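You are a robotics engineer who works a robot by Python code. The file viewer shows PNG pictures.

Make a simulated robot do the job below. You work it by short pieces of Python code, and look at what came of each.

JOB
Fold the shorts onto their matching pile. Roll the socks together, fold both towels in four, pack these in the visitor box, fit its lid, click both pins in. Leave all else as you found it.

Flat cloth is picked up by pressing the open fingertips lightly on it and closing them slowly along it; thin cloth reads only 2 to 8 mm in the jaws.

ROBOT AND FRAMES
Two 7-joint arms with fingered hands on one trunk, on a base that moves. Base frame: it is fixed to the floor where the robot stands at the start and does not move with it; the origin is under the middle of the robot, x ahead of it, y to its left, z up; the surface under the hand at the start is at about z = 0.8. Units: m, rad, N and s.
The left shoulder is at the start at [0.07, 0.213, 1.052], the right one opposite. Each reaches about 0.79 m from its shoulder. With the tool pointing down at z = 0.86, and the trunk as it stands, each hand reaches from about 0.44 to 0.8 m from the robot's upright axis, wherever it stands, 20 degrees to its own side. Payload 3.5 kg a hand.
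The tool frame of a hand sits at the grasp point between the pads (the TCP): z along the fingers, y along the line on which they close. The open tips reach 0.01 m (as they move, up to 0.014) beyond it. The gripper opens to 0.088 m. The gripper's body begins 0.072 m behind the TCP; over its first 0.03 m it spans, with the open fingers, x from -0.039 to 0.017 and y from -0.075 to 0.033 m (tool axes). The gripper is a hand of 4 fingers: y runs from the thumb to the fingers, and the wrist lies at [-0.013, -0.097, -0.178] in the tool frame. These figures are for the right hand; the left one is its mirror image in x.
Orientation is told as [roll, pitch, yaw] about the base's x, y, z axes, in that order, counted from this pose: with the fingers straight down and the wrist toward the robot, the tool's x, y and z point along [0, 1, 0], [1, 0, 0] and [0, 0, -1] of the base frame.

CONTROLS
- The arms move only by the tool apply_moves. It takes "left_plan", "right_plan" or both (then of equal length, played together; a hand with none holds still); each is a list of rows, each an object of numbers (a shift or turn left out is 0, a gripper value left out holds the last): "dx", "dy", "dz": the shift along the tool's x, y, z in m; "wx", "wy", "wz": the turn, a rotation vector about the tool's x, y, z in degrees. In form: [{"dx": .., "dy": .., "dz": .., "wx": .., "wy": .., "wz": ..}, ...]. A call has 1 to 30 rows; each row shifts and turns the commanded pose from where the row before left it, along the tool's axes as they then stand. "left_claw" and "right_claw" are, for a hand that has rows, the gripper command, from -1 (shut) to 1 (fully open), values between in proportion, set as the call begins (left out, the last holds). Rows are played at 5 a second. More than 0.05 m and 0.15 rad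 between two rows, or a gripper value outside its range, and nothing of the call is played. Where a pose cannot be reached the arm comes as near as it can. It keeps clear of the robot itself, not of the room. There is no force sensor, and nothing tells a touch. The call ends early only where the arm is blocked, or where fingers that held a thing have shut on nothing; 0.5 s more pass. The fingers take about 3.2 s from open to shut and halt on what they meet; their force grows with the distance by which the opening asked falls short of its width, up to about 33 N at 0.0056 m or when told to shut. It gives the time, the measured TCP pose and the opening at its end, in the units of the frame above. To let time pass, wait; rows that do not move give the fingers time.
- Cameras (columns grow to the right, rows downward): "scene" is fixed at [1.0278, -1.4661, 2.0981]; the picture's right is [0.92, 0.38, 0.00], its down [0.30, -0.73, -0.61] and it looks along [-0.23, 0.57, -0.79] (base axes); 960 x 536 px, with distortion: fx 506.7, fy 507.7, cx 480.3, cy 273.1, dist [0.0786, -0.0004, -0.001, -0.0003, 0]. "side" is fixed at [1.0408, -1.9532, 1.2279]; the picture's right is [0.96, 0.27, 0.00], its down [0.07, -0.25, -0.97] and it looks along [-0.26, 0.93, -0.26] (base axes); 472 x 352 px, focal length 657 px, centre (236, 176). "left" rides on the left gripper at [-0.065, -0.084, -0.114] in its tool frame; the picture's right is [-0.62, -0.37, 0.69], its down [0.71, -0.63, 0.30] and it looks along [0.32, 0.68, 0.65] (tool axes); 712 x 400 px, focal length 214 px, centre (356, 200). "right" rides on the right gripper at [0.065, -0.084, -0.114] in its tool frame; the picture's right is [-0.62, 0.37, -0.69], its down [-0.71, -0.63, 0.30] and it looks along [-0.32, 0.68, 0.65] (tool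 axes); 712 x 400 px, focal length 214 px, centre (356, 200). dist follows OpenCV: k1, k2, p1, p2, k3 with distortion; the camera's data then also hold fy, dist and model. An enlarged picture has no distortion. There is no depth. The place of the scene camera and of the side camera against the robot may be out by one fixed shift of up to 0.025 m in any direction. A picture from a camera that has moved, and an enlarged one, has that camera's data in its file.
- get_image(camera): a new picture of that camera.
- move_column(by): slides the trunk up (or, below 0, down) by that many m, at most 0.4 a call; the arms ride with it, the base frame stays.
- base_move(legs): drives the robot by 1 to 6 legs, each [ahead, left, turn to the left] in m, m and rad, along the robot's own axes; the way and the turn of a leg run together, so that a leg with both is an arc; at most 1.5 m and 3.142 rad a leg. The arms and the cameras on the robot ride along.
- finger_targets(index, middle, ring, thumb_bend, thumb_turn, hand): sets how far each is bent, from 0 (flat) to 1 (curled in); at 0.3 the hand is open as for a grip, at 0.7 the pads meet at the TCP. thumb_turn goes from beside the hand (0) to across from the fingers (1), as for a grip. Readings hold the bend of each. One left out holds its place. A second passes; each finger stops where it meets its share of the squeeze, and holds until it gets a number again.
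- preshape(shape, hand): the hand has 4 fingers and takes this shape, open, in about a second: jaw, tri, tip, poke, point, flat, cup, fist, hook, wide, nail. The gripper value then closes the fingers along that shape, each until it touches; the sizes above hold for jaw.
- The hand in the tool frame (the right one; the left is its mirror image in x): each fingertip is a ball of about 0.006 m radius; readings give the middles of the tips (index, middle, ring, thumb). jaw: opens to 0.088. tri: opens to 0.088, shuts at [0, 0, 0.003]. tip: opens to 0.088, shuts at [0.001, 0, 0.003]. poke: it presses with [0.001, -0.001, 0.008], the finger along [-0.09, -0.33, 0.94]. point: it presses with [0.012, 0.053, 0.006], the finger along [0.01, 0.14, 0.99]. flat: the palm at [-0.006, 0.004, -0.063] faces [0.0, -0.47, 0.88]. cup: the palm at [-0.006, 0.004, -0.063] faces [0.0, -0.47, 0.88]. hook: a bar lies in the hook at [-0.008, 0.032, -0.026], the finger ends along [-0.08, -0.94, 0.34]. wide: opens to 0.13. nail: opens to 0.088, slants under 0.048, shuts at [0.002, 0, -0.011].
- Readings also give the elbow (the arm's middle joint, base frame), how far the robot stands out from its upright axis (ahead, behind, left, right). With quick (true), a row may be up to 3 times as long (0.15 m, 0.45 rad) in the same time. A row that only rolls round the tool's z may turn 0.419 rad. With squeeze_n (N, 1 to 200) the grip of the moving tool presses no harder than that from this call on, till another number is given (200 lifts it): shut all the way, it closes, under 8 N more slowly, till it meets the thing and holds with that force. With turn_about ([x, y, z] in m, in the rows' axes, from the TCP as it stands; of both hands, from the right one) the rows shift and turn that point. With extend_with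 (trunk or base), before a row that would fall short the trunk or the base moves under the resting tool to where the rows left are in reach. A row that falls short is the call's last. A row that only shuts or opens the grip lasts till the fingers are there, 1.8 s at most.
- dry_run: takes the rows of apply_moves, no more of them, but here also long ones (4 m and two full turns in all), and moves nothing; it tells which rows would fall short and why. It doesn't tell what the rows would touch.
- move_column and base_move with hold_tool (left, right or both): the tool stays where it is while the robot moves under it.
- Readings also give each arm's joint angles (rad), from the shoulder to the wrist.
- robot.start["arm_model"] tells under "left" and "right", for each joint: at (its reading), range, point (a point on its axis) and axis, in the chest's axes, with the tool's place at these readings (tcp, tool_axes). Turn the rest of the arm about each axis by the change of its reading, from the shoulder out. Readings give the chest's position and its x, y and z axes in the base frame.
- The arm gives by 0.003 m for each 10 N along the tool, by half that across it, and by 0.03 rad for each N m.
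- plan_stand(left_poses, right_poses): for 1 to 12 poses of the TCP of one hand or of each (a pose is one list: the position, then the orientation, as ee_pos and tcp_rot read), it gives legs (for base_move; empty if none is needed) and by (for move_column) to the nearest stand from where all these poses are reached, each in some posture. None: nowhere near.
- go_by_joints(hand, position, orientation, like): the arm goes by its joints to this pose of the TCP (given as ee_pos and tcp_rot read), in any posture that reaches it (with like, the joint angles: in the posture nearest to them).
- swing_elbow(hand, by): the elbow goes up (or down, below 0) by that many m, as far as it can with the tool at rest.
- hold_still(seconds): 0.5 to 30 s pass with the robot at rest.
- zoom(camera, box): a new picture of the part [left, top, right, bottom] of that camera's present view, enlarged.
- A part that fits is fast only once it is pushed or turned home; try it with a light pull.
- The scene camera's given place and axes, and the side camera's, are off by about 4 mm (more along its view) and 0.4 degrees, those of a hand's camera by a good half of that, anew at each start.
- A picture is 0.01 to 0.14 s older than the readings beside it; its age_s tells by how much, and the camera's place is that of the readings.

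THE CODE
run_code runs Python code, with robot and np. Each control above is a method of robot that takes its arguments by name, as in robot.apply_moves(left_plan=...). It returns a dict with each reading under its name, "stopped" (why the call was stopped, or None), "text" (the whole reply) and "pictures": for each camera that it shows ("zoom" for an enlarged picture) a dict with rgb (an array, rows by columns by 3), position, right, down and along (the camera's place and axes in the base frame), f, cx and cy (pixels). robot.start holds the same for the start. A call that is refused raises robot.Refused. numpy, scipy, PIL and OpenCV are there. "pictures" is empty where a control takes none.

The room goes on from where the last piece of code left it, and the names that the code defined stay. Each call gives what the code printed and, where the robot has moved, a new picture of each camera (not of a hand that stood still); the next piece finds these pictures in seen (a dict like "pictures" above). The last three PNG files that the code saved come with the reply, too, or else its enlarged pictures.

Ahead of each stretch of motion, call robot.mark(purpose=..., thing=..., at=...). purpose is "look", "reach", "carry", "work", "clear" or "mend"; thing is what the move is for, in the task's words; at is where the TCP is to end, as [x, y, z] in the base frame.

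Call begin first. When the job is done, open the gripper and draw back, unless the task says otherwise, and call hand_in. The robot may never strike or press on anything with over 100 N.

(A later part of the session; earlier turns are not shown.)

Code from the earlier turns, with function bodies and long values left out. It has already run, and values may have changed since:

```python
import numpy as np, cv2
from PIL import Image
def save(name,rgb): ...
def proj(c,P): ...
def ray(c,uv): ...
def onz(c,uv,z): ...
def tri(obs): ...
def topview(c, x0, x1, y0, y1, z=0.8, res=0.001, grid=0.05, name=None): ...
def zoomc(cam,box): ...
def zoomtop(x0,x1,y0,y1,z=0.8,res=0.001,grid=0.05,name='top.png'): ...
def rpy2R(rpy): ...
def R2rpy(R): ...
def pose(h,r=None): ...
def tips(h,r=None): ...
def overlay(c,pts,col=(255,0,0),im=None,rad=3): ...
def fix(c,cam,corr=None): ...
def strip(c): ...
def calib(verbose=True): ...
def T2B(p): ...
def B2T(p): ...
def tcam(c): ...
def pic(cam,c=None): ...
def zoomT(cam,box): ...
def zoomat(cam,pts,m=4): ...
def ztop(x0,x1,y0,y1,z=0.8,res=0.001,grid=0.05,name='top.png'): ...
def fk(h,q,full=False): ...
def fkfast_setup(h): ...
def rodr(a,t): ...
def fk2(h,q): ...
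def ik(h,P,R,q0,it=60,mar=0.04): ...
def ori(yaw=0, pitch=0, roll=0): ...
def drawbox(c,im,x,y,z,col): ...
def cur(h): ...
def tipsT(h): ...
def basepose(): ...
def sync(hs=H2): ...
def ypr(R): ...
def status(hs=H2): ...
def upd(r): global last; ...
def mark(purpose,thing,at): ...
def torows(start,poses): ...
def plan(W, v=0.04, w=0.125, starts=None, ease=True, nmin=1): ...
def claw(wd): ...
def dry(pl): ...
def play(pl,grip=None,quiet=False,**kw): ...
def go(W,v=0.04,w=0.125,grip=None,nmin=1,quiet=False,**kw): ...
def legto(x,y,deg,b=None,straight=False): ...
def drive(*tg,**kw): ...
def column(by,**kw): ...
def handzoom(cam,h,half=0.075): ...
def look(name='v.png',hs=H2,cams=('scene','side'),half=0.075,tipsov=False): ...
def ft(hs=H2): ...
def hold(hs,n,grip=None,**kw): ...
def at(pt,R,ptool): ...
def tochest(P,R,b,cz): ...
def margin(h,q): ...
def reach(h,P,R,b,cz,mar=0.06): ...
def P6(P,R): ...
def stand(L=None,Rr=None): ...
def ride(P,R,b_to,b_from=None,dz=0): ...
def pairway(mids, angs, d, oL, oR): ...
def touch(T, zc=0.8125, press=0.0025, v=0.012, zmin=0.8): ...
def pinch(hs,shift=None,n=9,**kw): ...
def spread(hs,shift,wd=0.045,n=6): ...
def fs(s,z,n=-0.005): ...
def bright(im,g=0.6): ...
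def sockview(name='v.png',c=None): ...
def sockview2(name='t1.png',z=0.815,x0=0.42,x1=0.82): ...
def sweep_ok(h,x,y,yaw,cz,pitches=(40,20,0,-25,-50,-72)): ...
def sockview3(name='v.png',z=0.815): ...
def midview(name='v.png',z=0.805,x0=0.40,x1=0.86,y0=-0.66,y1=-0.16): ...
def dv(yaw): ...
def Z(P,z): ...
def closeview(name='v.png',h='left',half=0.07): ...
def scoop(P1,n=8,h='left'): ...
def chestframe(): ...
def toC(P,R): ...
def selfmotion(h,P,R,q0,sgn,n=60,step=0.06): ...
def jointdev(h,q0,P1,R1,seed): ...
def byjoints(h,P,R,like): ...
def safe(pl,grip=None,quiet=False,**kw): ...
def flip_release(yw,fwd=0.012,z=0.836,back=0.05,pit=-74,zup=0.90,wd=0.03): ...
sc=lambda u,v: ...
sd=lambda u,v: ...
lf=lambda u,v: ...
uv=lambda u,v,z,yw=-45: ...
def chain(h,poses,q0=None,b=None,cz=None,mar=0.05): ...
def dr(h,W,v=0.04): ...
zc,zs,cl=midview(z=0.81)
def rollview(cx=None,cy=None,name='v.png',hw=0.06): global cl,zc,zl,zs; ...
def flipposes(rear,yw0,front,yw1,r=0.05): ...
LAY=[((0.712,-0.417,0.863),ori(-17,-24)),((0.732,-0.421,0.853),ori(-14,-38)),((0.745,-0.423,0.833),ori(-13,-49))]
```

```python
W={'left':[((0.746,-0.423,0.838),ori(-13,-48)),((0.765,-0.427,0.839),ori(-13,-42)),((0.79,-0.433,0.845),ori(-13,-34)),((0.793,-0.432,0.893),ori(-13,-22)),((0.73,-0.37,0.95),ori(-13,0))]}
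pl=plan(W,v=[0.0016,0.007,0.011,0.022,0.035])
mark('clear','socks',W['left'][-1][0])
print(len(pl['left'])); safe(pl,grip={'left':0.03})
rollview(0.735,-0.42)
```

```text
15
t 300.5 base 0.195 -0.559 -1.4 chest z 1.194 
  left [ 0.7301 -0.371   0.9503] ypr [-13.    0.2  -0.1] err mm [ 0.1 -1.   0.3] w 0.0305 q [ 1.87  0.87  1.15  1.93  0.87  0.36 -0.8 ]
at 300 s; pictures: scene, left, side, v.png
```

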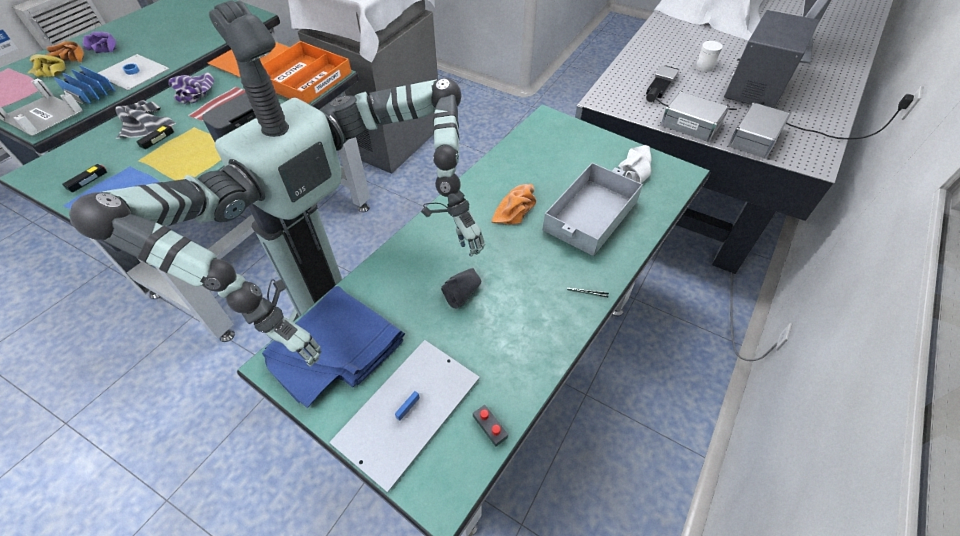

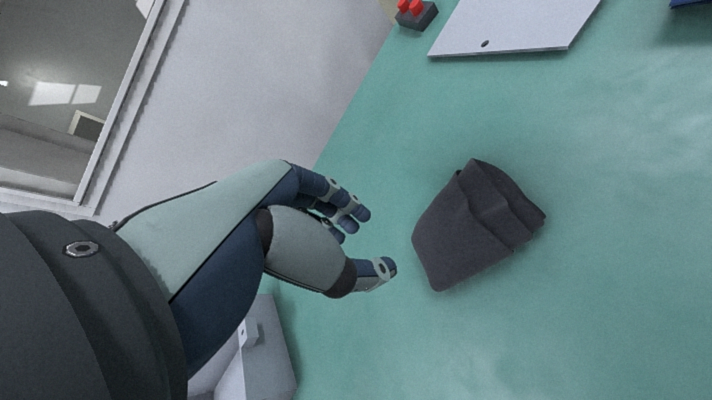

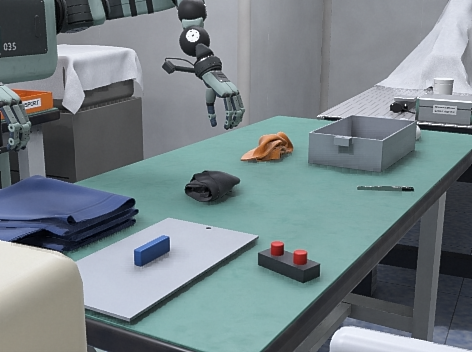

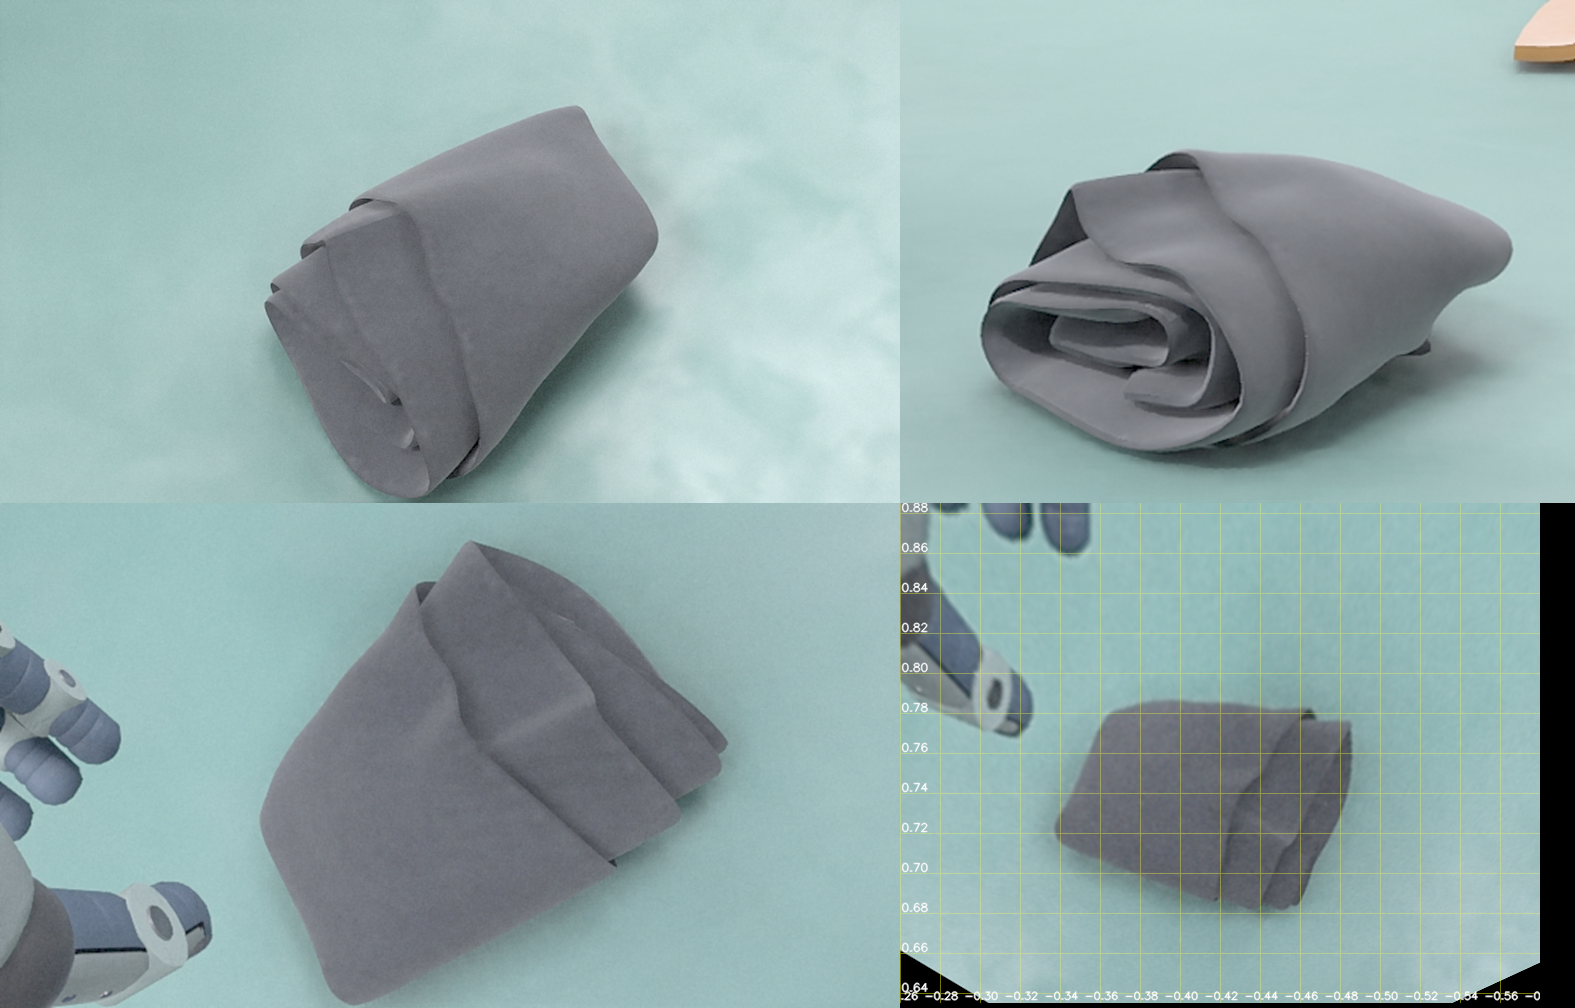

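```python
def two(pts,name='v.png',g=0.8):
    global zc,zs
    zc=zoomat('scene',pts,m=0); zs=zoomat('side',pts,m=0)
    a=cv2.resize(zc['rgb'],(960,538),interpolation=cv2.INTER_CUBIC); b=cv2.resize(zs['rgb'],(721,538),interpolation=cv2.INTER_CUBIC)
    save(name,np.hstack([a,b])); return zc,zs
box=lambda x0,x1,y0,y1,z1=0.86:[[x,y,z] for x in(x0,x1) for y in(y0,y1) for z in(0.8,z1)]
zcO,zsO=two(box(0.61,0.73,-0.125,0.125),'o.png')
zcW,zsW=two(box(0.86,0.99,0.33,0.57),'w.png')
```

```text
at 300 s; pictures: o.png, w.png
```

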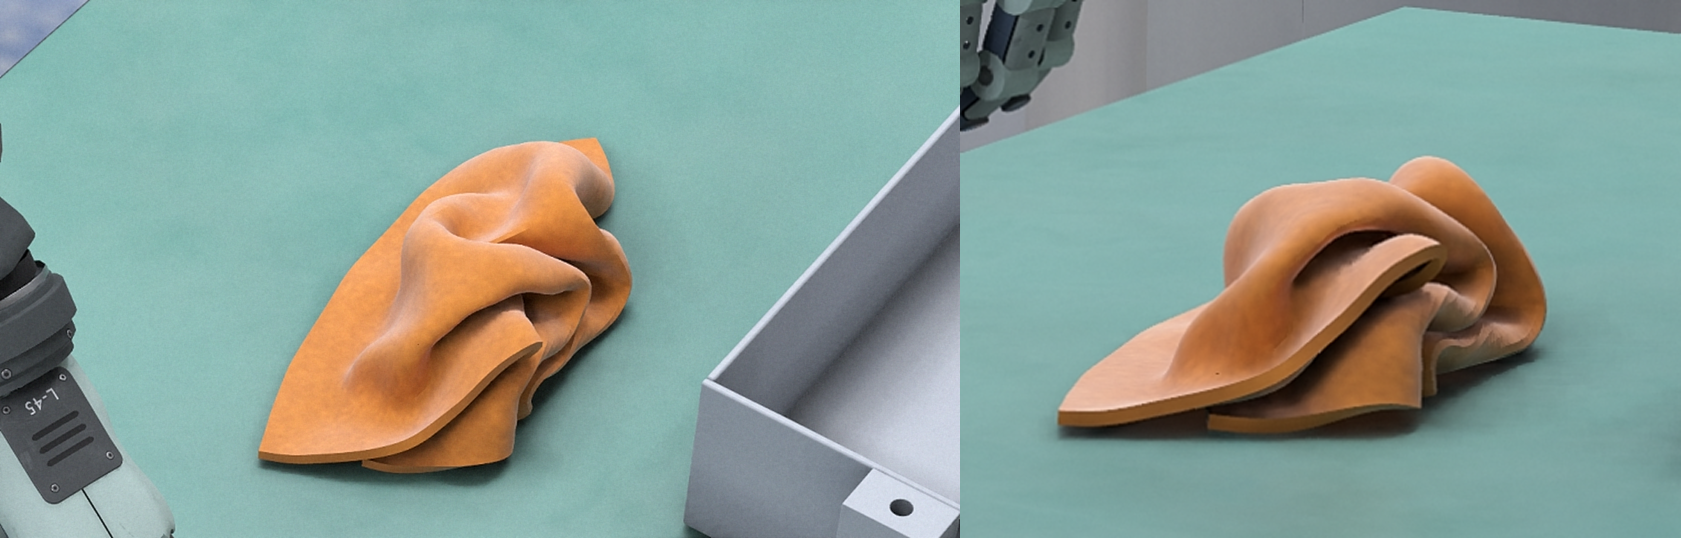

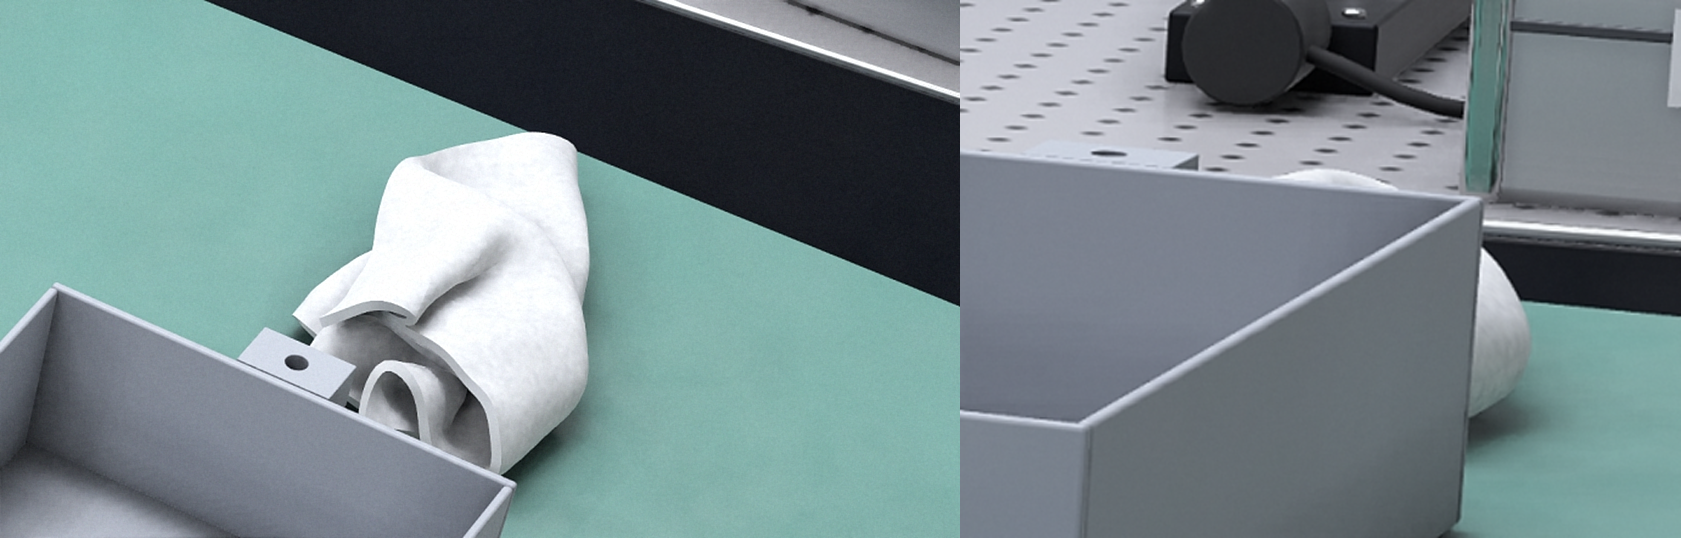

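```python
so=lambda u,v:(zcO,(u,v)); do=lambda u,v:(zsO,((u-960)*472/721,v*352/538))
for n,L in dict(A=[so(259,452),do(1059,411)],C=[so(362,462),do(1207,416)],fold1=[so(541,344),do(1440,246)],fold2=[so(513,456),do(1421,397)],hump1=[so(440,215),do(1270,190)],hump2=[so(555,150),do(1425,158)]).items():
    P,r=tri(L); print(n,P.round(4),np.round(r,4))
edge=[(259,452),(275,402),(298,348),(325,305),(355,262),(385,232),(420,195),(460,165),(500,147),(560,141),(597,138)]
for z in (0.806,0.812):
    E=np.array([onz(zcO,e,z) for e in edge]); print(z,E[:,:2].round(3).tolist(),np.linalg.norm(np.diff(E,axis=0),axis=1).sum())
t=topview(zcO,0.55,0.80,-0.17,0.17,z=0.808,res=0.0004,grid=0.02); save('t.png',t)
```

```text
A [ 0.644  -0.1296  0.8071] [0. 0.]
C [ 0.6815 -0.1074  0.8057] [0.0002 0.0002]
fold1 [ 0.725  -0.0423  0.8493] [0.0009 0.0009]
fold2 [ 0.733  -0.0703  0.8102] [0.0004 0.0004]
hump1 [ 0.648  -0.0039  0.8512] [0.0006 0.0006]
hump2 [0.6679 0.0592 0.8527] [0.0013 0.0013]
0.806 [[0.643, -0.129], [0.632, -0.101], [0.621, -0.068], [0.615, -0.039], [0.61, -0.009], [0.609, 0.014], [0.608, 0.044], [0.612, 0.071], [0.62, 0.091], [0.639, 0.111], [0.652, 0.122]] 0.2715042803201891
0.812 [[0.647, -0.133], [0.635, -0.105], [0.624, -0.073], [0.618, -0.044], [0.613, -0.015], [0.613, 0.009], [0.612, 0.038], [0.615, 0.065], [0.623, 0.085], [0.643, 0.105], [0.655, 0.116]] 0.27024525652509584
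at 300 s; pictures: t.png
```

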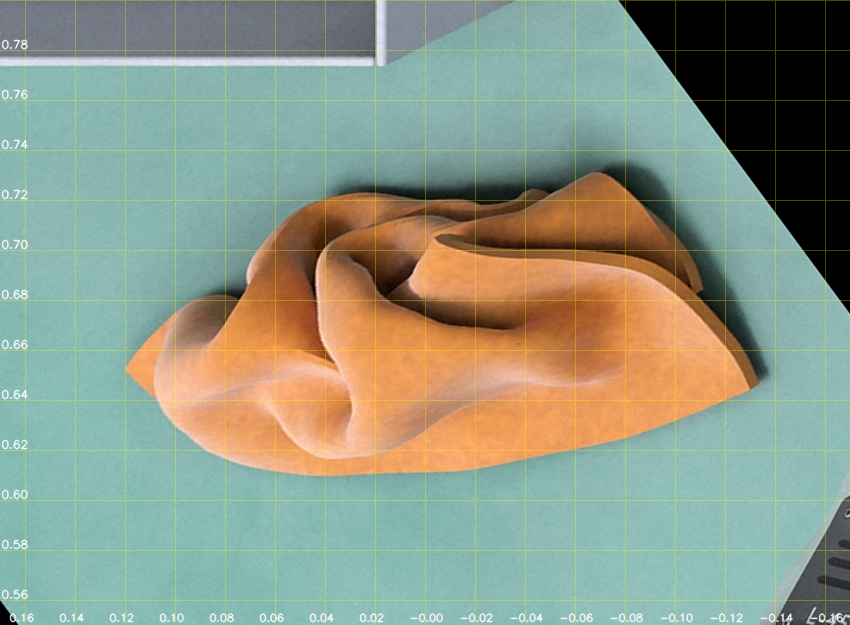

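```python
mark('reach','orange towel',[0.645,-0.105,0.90])
drive((0.08,-0.005,0))
W={'left':[((0.615,0.115,0.915),ori(-15,5))],'right':[((0.625,-0.115,0.915),ori(18,5))]}
safe(plan(W,v=0.035),grip={'left':0.04,'right':0.04})
cL=pic('left'); cR=pic('right')
save('v.png',np.vstack([cv2.resize(c['rgb'],(1246,700),interpolation=cv2.INTER_CUBIC) for c in (cL,cR)]))
```

```text
t 304.1 base 0.077 -0.008 -0.0 chest z 1.193 
  left [0.6109 0.1898 0.9501] ypr [-11.5   0.2  -0.2] err mm [0. 0. 0.] w 0.0305 q [ 1.87  0.87  1.15  1.93  0.87  0.36 -0.8 ]
  right [ 0.5316 -0.3428  0.9944] ypr [10.  -0.1  0.3] err mm [0. 0. 0.] w 0.0447 q [ 2.87  0.92 -0.06  2.17  0.38  0.09 -0.9 ]
t 307.1 base 0.077 -0.008 -0.0 chest z 1.193 
  left [0.6157 0.1147 0.9145] ypr [-14.7   4.9  -0.1] err mm [ 0.7 -0.3 -0.5] w 0.0382 q [ 1.75  0.68  1.13  1.92  0.74  0.56 -0.75]
  right [ 0.6247 -0.1148  0.915 ] ypr [18.1  4.9  0.1] err mm [-0.3  0.2  0. ] w 0.0399 q [ 2.1   0.33  0.54  1.89  0.3   0.4  -0.5 ]
at 307 s; pictures: scene, right, left, side, v.png
```

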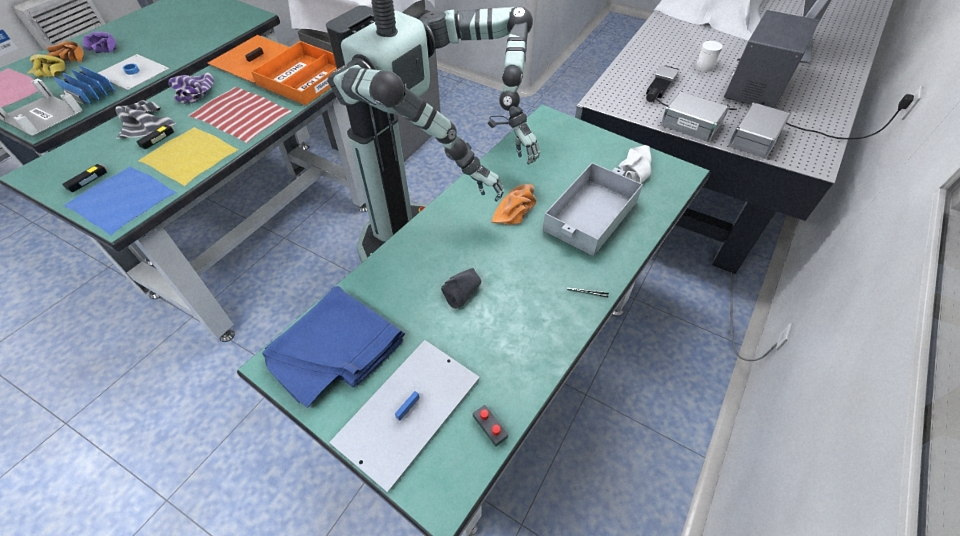

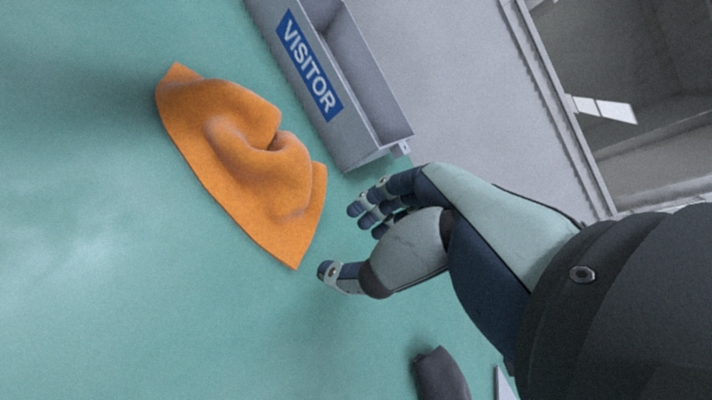

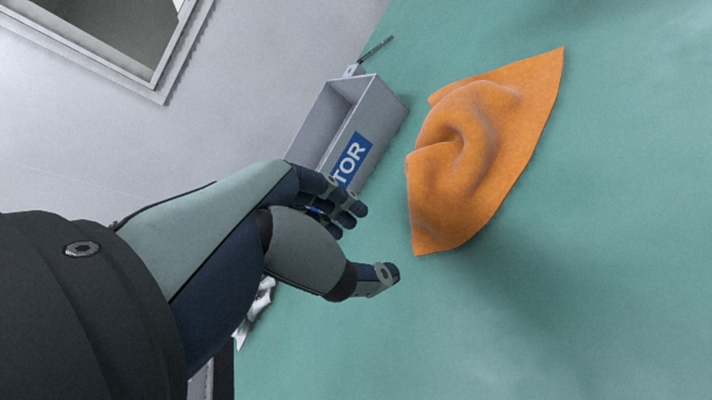

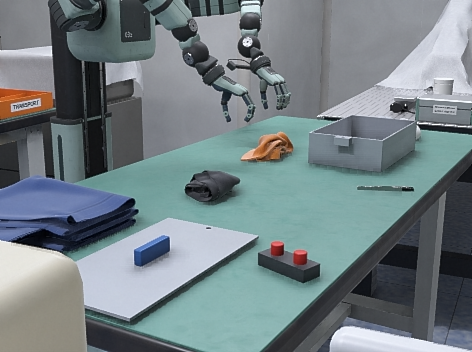

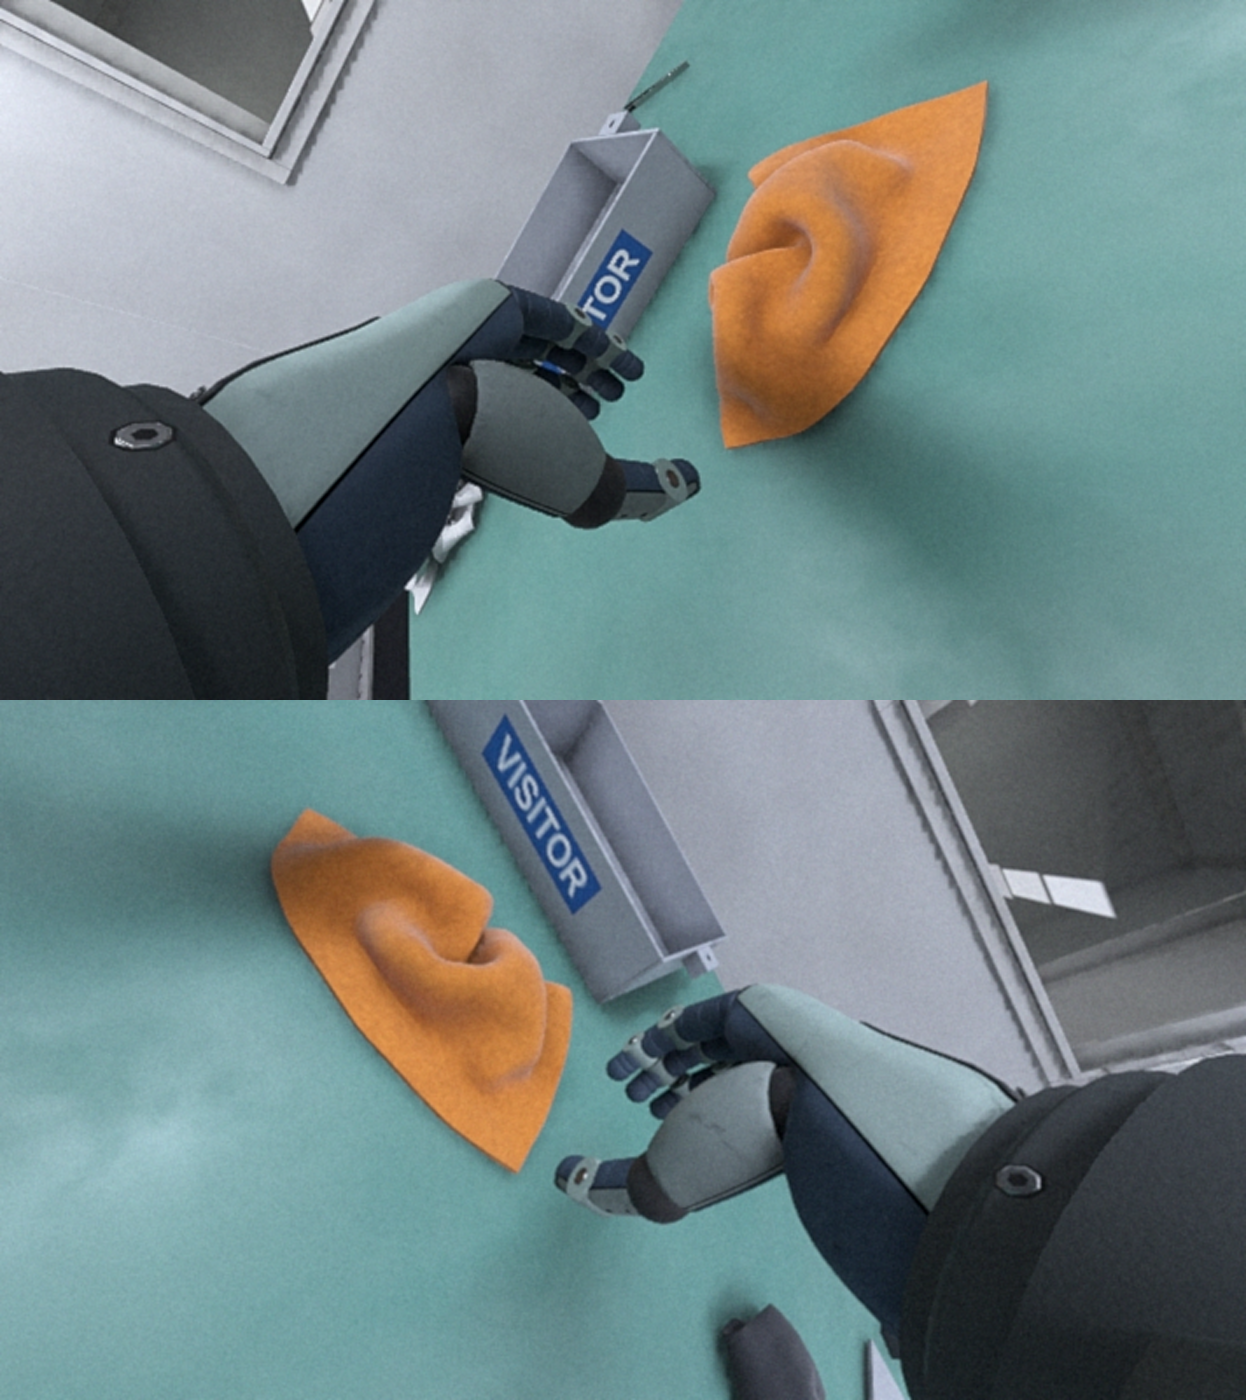

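```python
zl=zoomT('left',[380,160,560,280]); zr=zoomT('right',[200,160,380,290]); zr2=zoomT('right',[120,40,280,150]); zl2=zoomT('left',[440,20,600,130])
f=lambda c: cv2.resize(c['rgb'],(890,500),interpolation=cv2.INTER_CUBIC)
save('v.png',np.vstack([np.hstack([f(zl),f(zr)]),np.hstack([f(zr2),f(zl2)])]))
l=lambda u,v:(cL,(u/1.75,v/1.75)); r_=lambda u,v:(cR,(u/1.75,(v-700)/1.75))
for n,L in dict(A=[l(987,81),r_(516,1171)],B=[l(727,447),r_(307,808)],Bs=[l(727,447),so(597,138)],As=[r_(516,1171),so(259,452)]).items():
    P,r=tri(L); print(n,P.round(4),np.round(r,4))
print(onz(cL,(727/1.75,447/1.75),0.806),onz(cR,(516/1.75,471/1.75),0.807))
```

```text
A [ 0.6502 -0.1375  0.7948] [0.001 0.001]
B [0.6594 0.1295 0.7892] [0.0025 0.0025]
Bs [0.649  0.1267 0.8013] [0.0003 0.0003]
As [ 0.6442 -0.1329  0.8092] [0.0019 0.0019]
[0.64577923 0.12540671 0.806     ] [ 0.64403954 -0.13469668  0.807     ]
at 307 s; pictures: v.png
```

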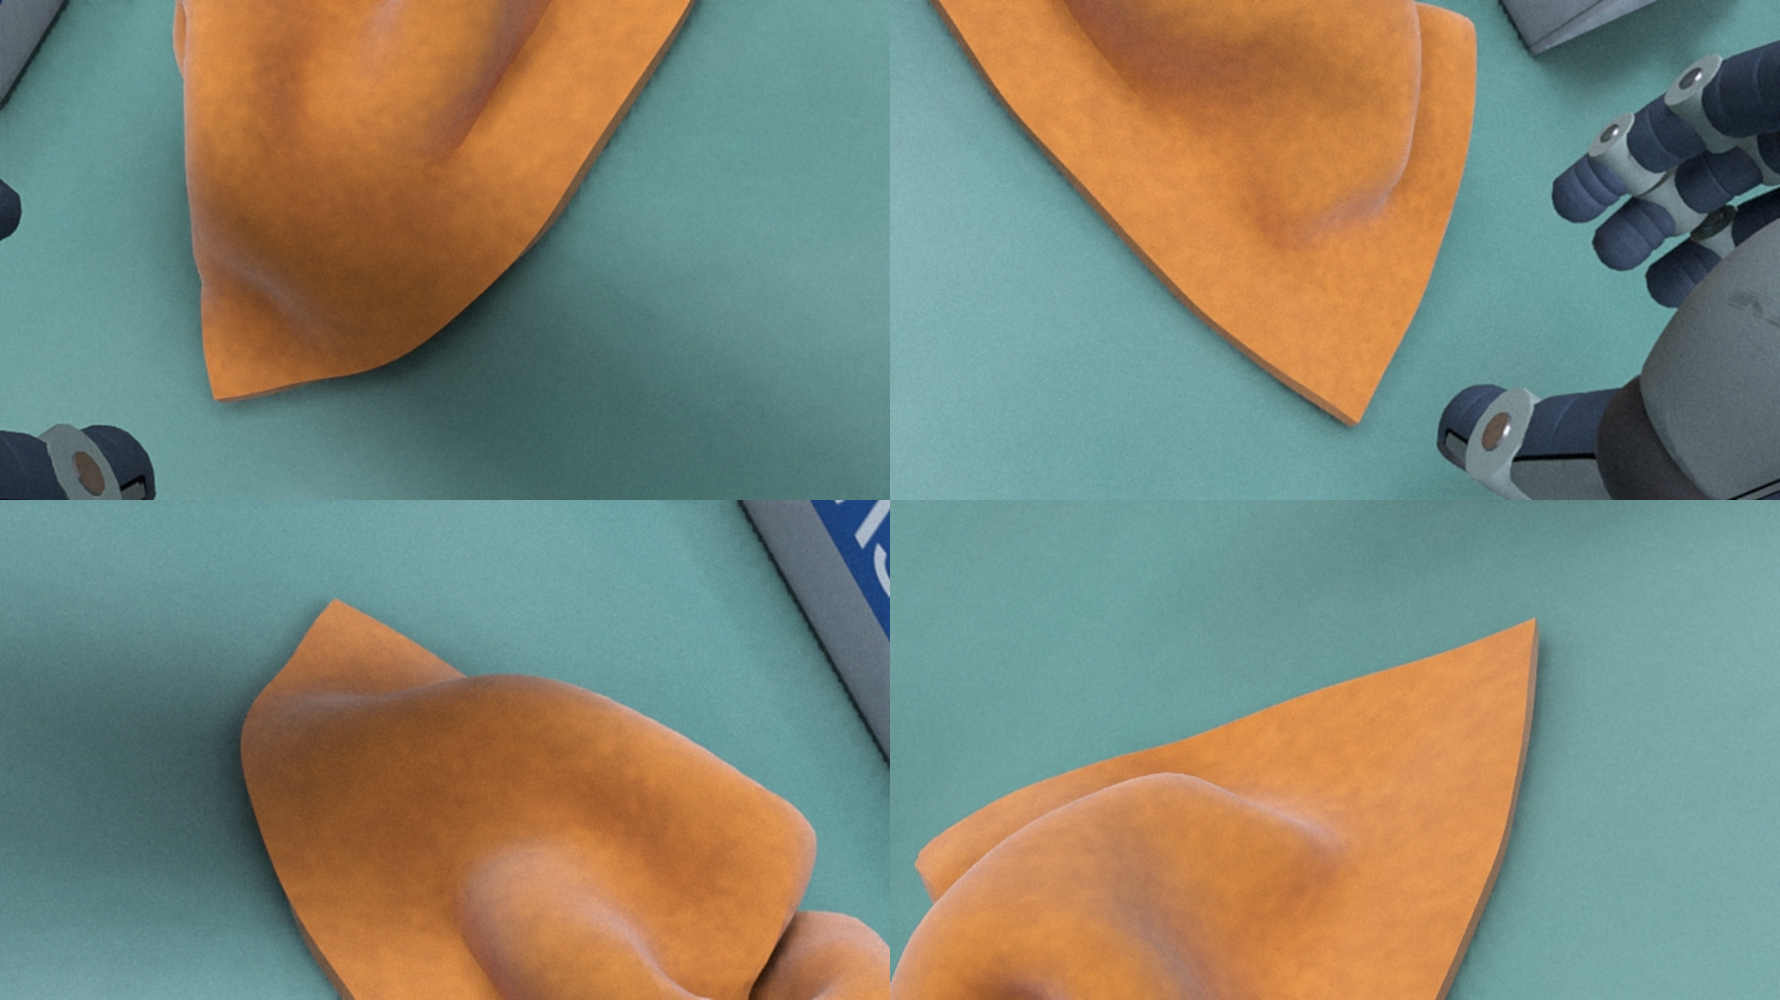

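```python
Zl=lambda u,v:(zl,(u*0.8,v*0.8)); Zr=lambda u,v:(zr,((u-890)*0.8,v*0.8)); Zr2=lambda u,v:(zr2,(u*0.8,(v-500)*0.8)); Zl2=lambda u,v:(zl2,((u-890)*0.8,(v-500)*0.8))
print(tri([Zl(215,399),Zr2(335,599)]))
# edge curves: match along epipolar lines
eL=[(215,399),(260,388),(310,378),(360,372),(395,357),(430,333),(470,298),(510,262),(550,217),(600,140),(650,65)]
eR=[(335,599),(315,625),(292,658),(262,692),(247,715),(241,745),(250,790),(268,840),(290,900),(315,950),(340,995)]
eRf=[tuple(np.array(eR[i])*(1-a)+np.array(eR[i+1])*a) for i in range(len(eR)-1) for a in np.linspace(0,1,8,endpoint=False)]
for e in eL:
    P=onz(zl,(e[0]*0.8,e[1]*0.8),0.806); print(e,P.round(3),end=' ')
    best=[]
    for z in np.arange(0.80,0.85,0.001):
        Q=onz(zl,(e[0]*0.8,e[1]*0.8),z)+[0,-0.008,0]; u=np.array(proj(zr2,Q[None])[0]).ravel()[:2]/0.8+[0,500]
        best.append((min(np.hypot(u[0]-a,u[1]-b) for a,b in eRf),z,Q))
    b=min(best,key=lambda t:t[0]); print('->',round(b[0],1),b[2].round(3))
a=topview(zl,0.58,0.72,0.03,0.16,z=0.806,res=0.00022,grid=0.01); b=topview(zr,0.58,0.72,-0.17,-0.04,z=0.807,res=0.00022,grid=0.01)
save('v.png',np.hstack([a,b]))
```

```text
(array([0.66053298, 0.13064231, 0.78801816]), [np.float64(0.002464710005007103), np.float64(0.0024647100050070535)])
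(215, 399) [0.646 0.126 0.806] -> 20.8 [0.65 0.12 0.8 ]
(260, 388) [0.637 0.116 0.806] -> 17.3 [0.641 0.109 0.8  ]
(310, 378) [0.628 0.106 0.806] -> 14.4 [0.631 0.098 0.8  ]
(360, 372) [0.618 0.097 0.806] -> 22.4 [0.621 0.09  0.8  ]
(395, 357) [0.614 0.089 0.806] -> 23.1 [0.616 0.082 0.8  ]
(430, 333) [0.61  0.08  0.806] -> 24.7 [0.613 0.072 0.8  ]
(470, 298) [0.608 0.068 0.806] -> 25.2 [0.61 0.06 0.8 ]
(510, 262) [0.605 0.057 0.806] -> 27.0 [0.608 0.049 0.8  ]
(550, 217) [0.604 0.044 0.806] -> 24.8 [0.606 0.035 0.8  ]
(600, 140) [0.605 0.025 0.806] -> 16.9 [0.602 0.018 0.812]
(650, 65) [0.606 0.006 0.806] -> 16.9 [0.593 0.007 0.834]
at 307 s; pictures: v.png
```

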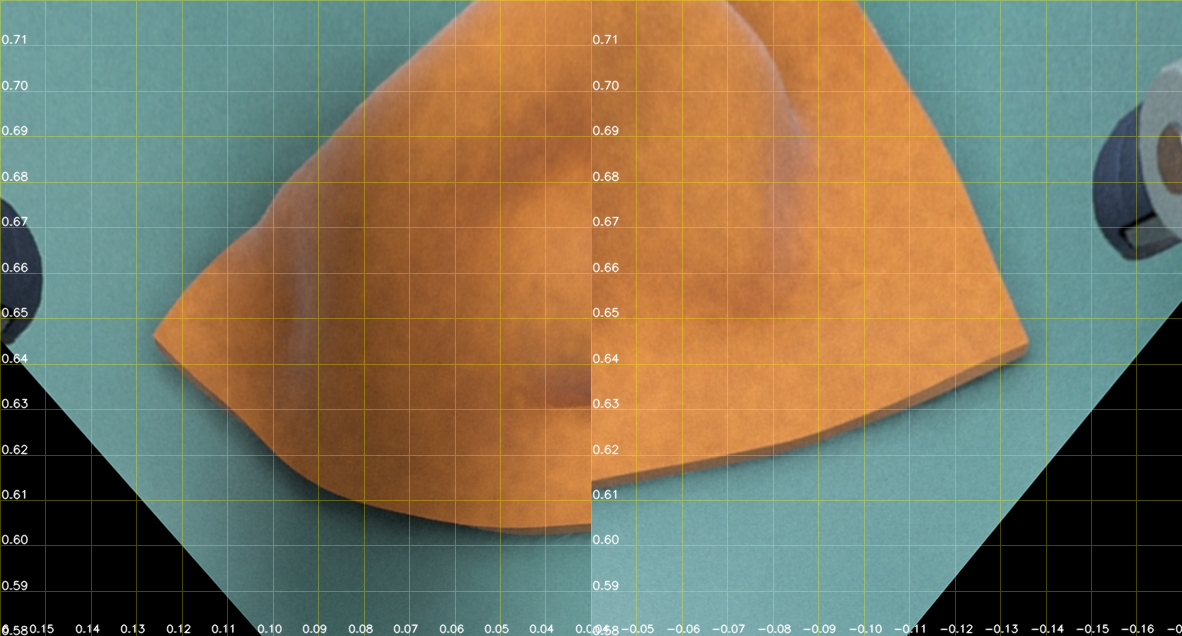

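```python
GL=np.array([0.642,0.1034]); GR=np.array([0.649,-0.113])
mark('reach','orange towel',Z(np.append(GL,0),0.81))
W={'left':[((GL[0]-0.008,GL[1]+0.008,0.855),ori(-45,5)),((GL[0]-0.003,GL[1]+0.003,0.832),ori(-45,5))],'right':[((GR[0]-0.002,GR[1],0.855),ori(23,5)),((GR[0],GR[1],0.832),ori(23,5))]}
if safe(plan(W,v=[0.025,0.012]),grip={'left':0.032,'right':0.032},quiet=True):
    touch({'left':GL,'right':GR},zc=0.812)
def both(name='v.png'):
    z1=zoomc('left',[290,150,490,310]); z2=zoomc('right',[222,150,422,310])
    look('_l.png'); im=np.array(Image.open('_l.png').convert('RGB'))
    row=np.hstack([cv2.resize(z['rgb'],(700,393),interpolation=cv2.INTER_CUBIC) for z in (z1,z2)])
    import os; os.remove('_l.png'); save(name,np.vstack([im[:,:1400],row]))
from PIL import Image
both()
```

```text
t 310.5 base 0.077 -0.008 -0.0 chest z 1.193 
  left [0.643  0.1025 0.8109] ypr [-44.9   5.2   0.1] err mm [ 1.  -0.9  0.9] w 0.0315 q [ 1.5   0.61  1.    1.48  0.23  0.08 -1.5 ]
  right [ 0.6485 -0.1127  0.8123] ypr [23.   5.3  0.2] err mm [-0.5  0.3  2.3] w 0.0321 q [ 1.78  0.26  0.46  1.59  0.05  0.39 -0.71]
  tips left [[-4.6, 22.1, 2.8], [8.8, 22.1, 3.8], [23.2, 22.1, 1.0], [0.4, -23.8, 3.1]] z [0.8101 0.8091 0.812  0.8057]
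  tips right [[4.7, 22.3, 2.5], [-9.1, 21.7, 3.7], [-23.5, 22.0, -0.3], [-0.1, -23.4, 2.1]] z [0.8119 0.8106 0.8145 0.8081]
at 311 s; pictures: scene, right, left, side, v.png
```

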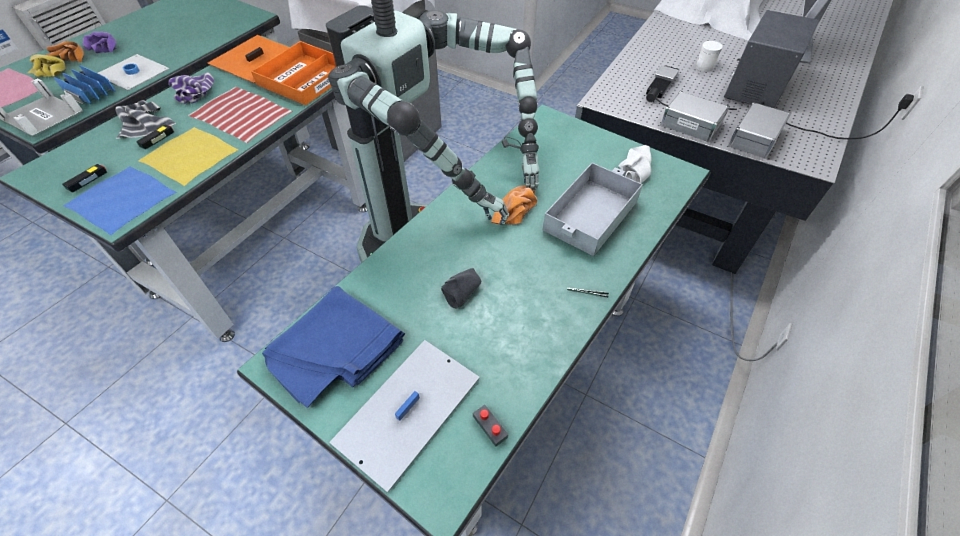

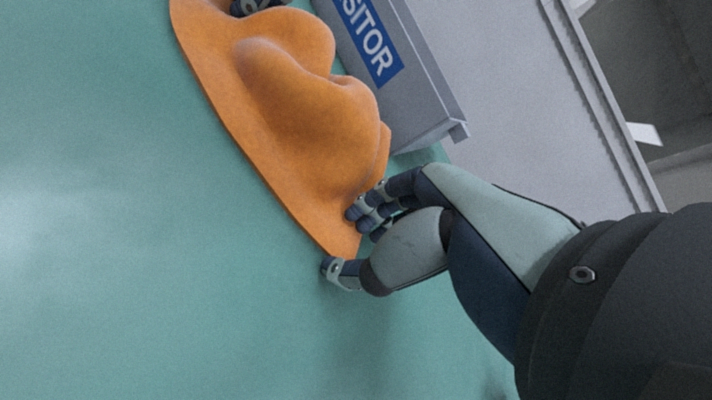

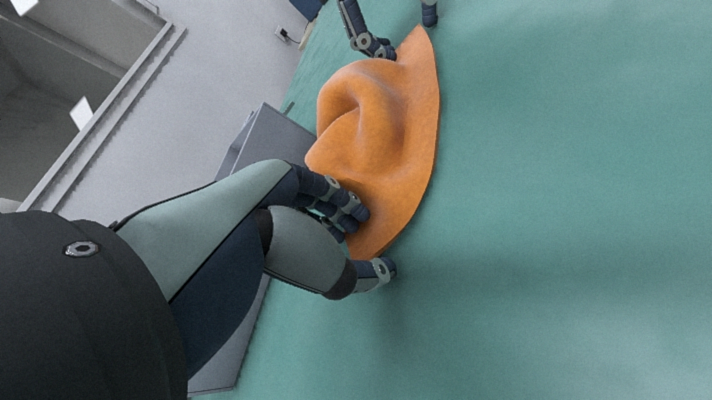

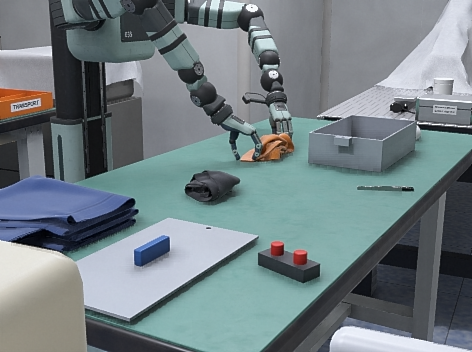

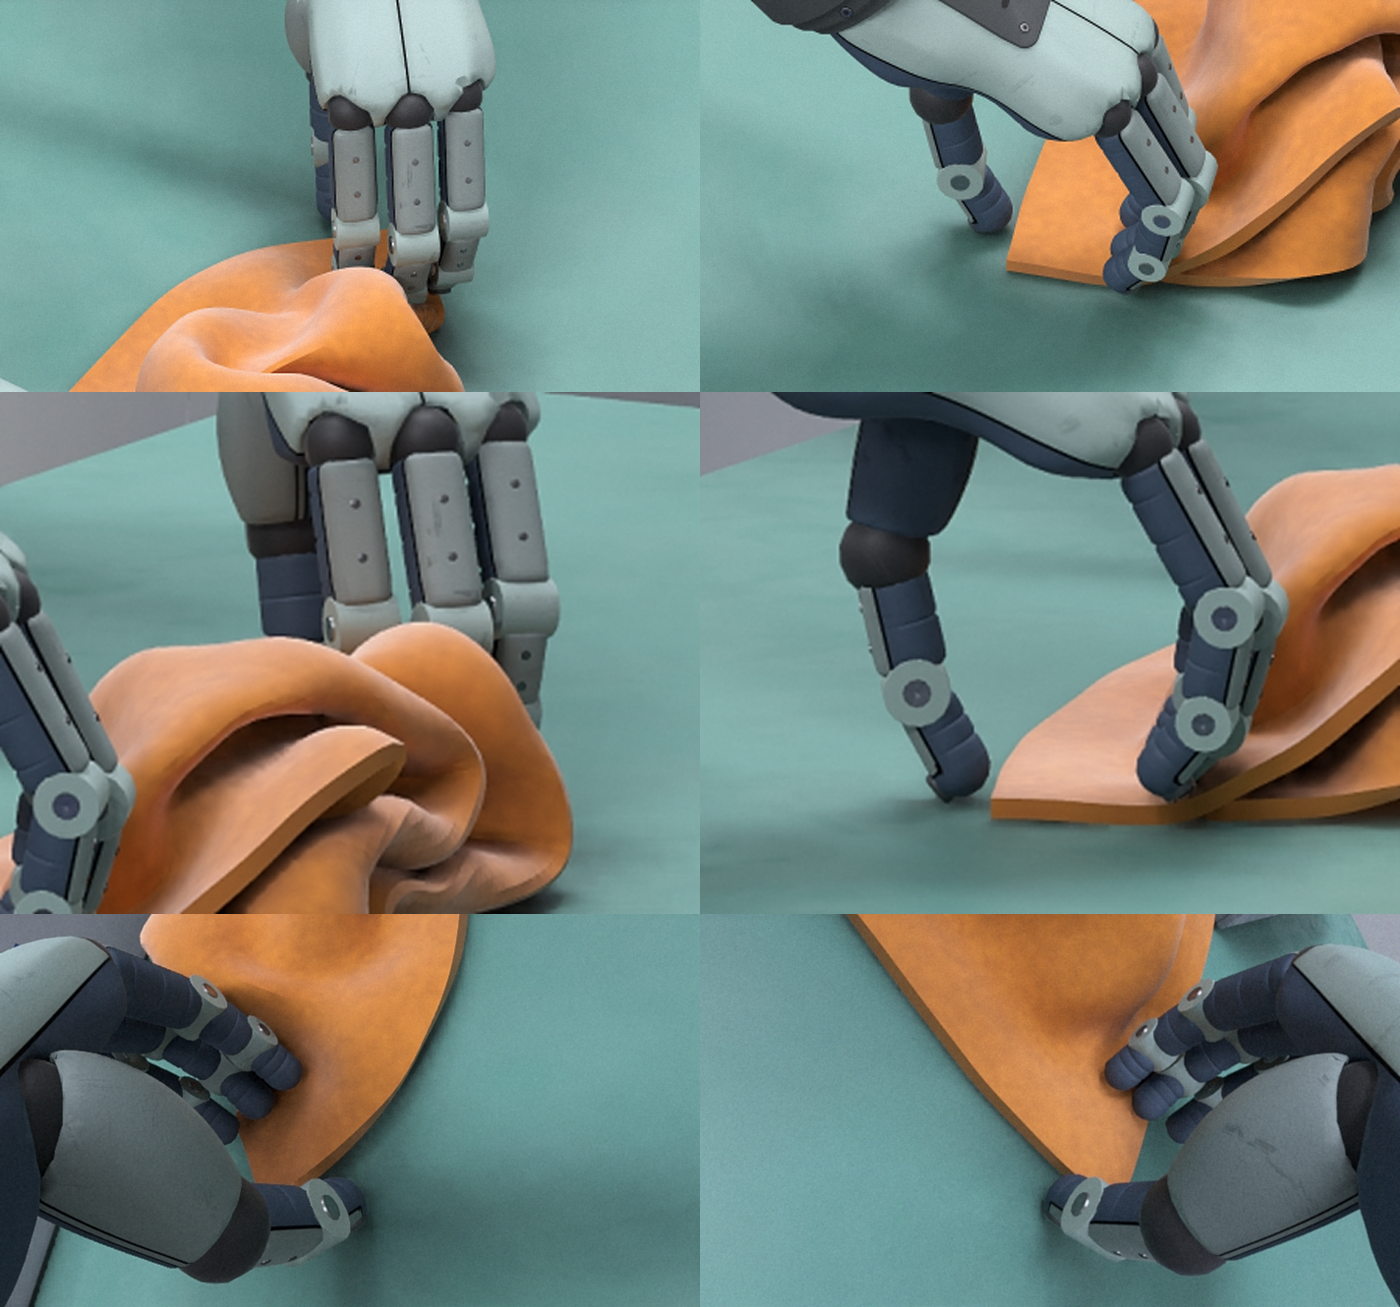

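```python
pinch(['left','right'],{'left':(0,0,0.001),'right':(0,0,0.001)},n=9)
both()
```

```text
t 314.6 base 0.077 -0.008 -0.0 chest z 1.192 
  left [0.6432 0.103  0.812 ] ypr [-45.    5.2   0.1] err mm [ 1.2 -0.4  1. ] w 0.0000 q [ 1.51  0.61  1.    1.49  0.23  0.08 -1.5 ]
  right [ 0.6487 -0.1132  0.8116] ypr [23.   5.2  0.1] err mm [-0.3 -0.2  0.6] w 0.0000 q [ 1.78  0.26  0.46  1.59  0.05  0.39 -0.71]
  tips left [[-5.2, 2.8, 4.5], [9.7, 2.8, 3.7], [23.5, -2.6, 0.1], [0.4, -9.7, 3.7]] z [0.8078 0.8086 0.8117 0.8074]
  tips right [[4.8, -3.8, 0.7], [-9.9, -1.0, 2.4], [-23.5, -1.7, 0.1], [-1.9, 8.5, -3.1]] z [0.8106 0.8091 0.8113 0.8155]
at 315 s; pictures: scene, right, left, side, v.png
```

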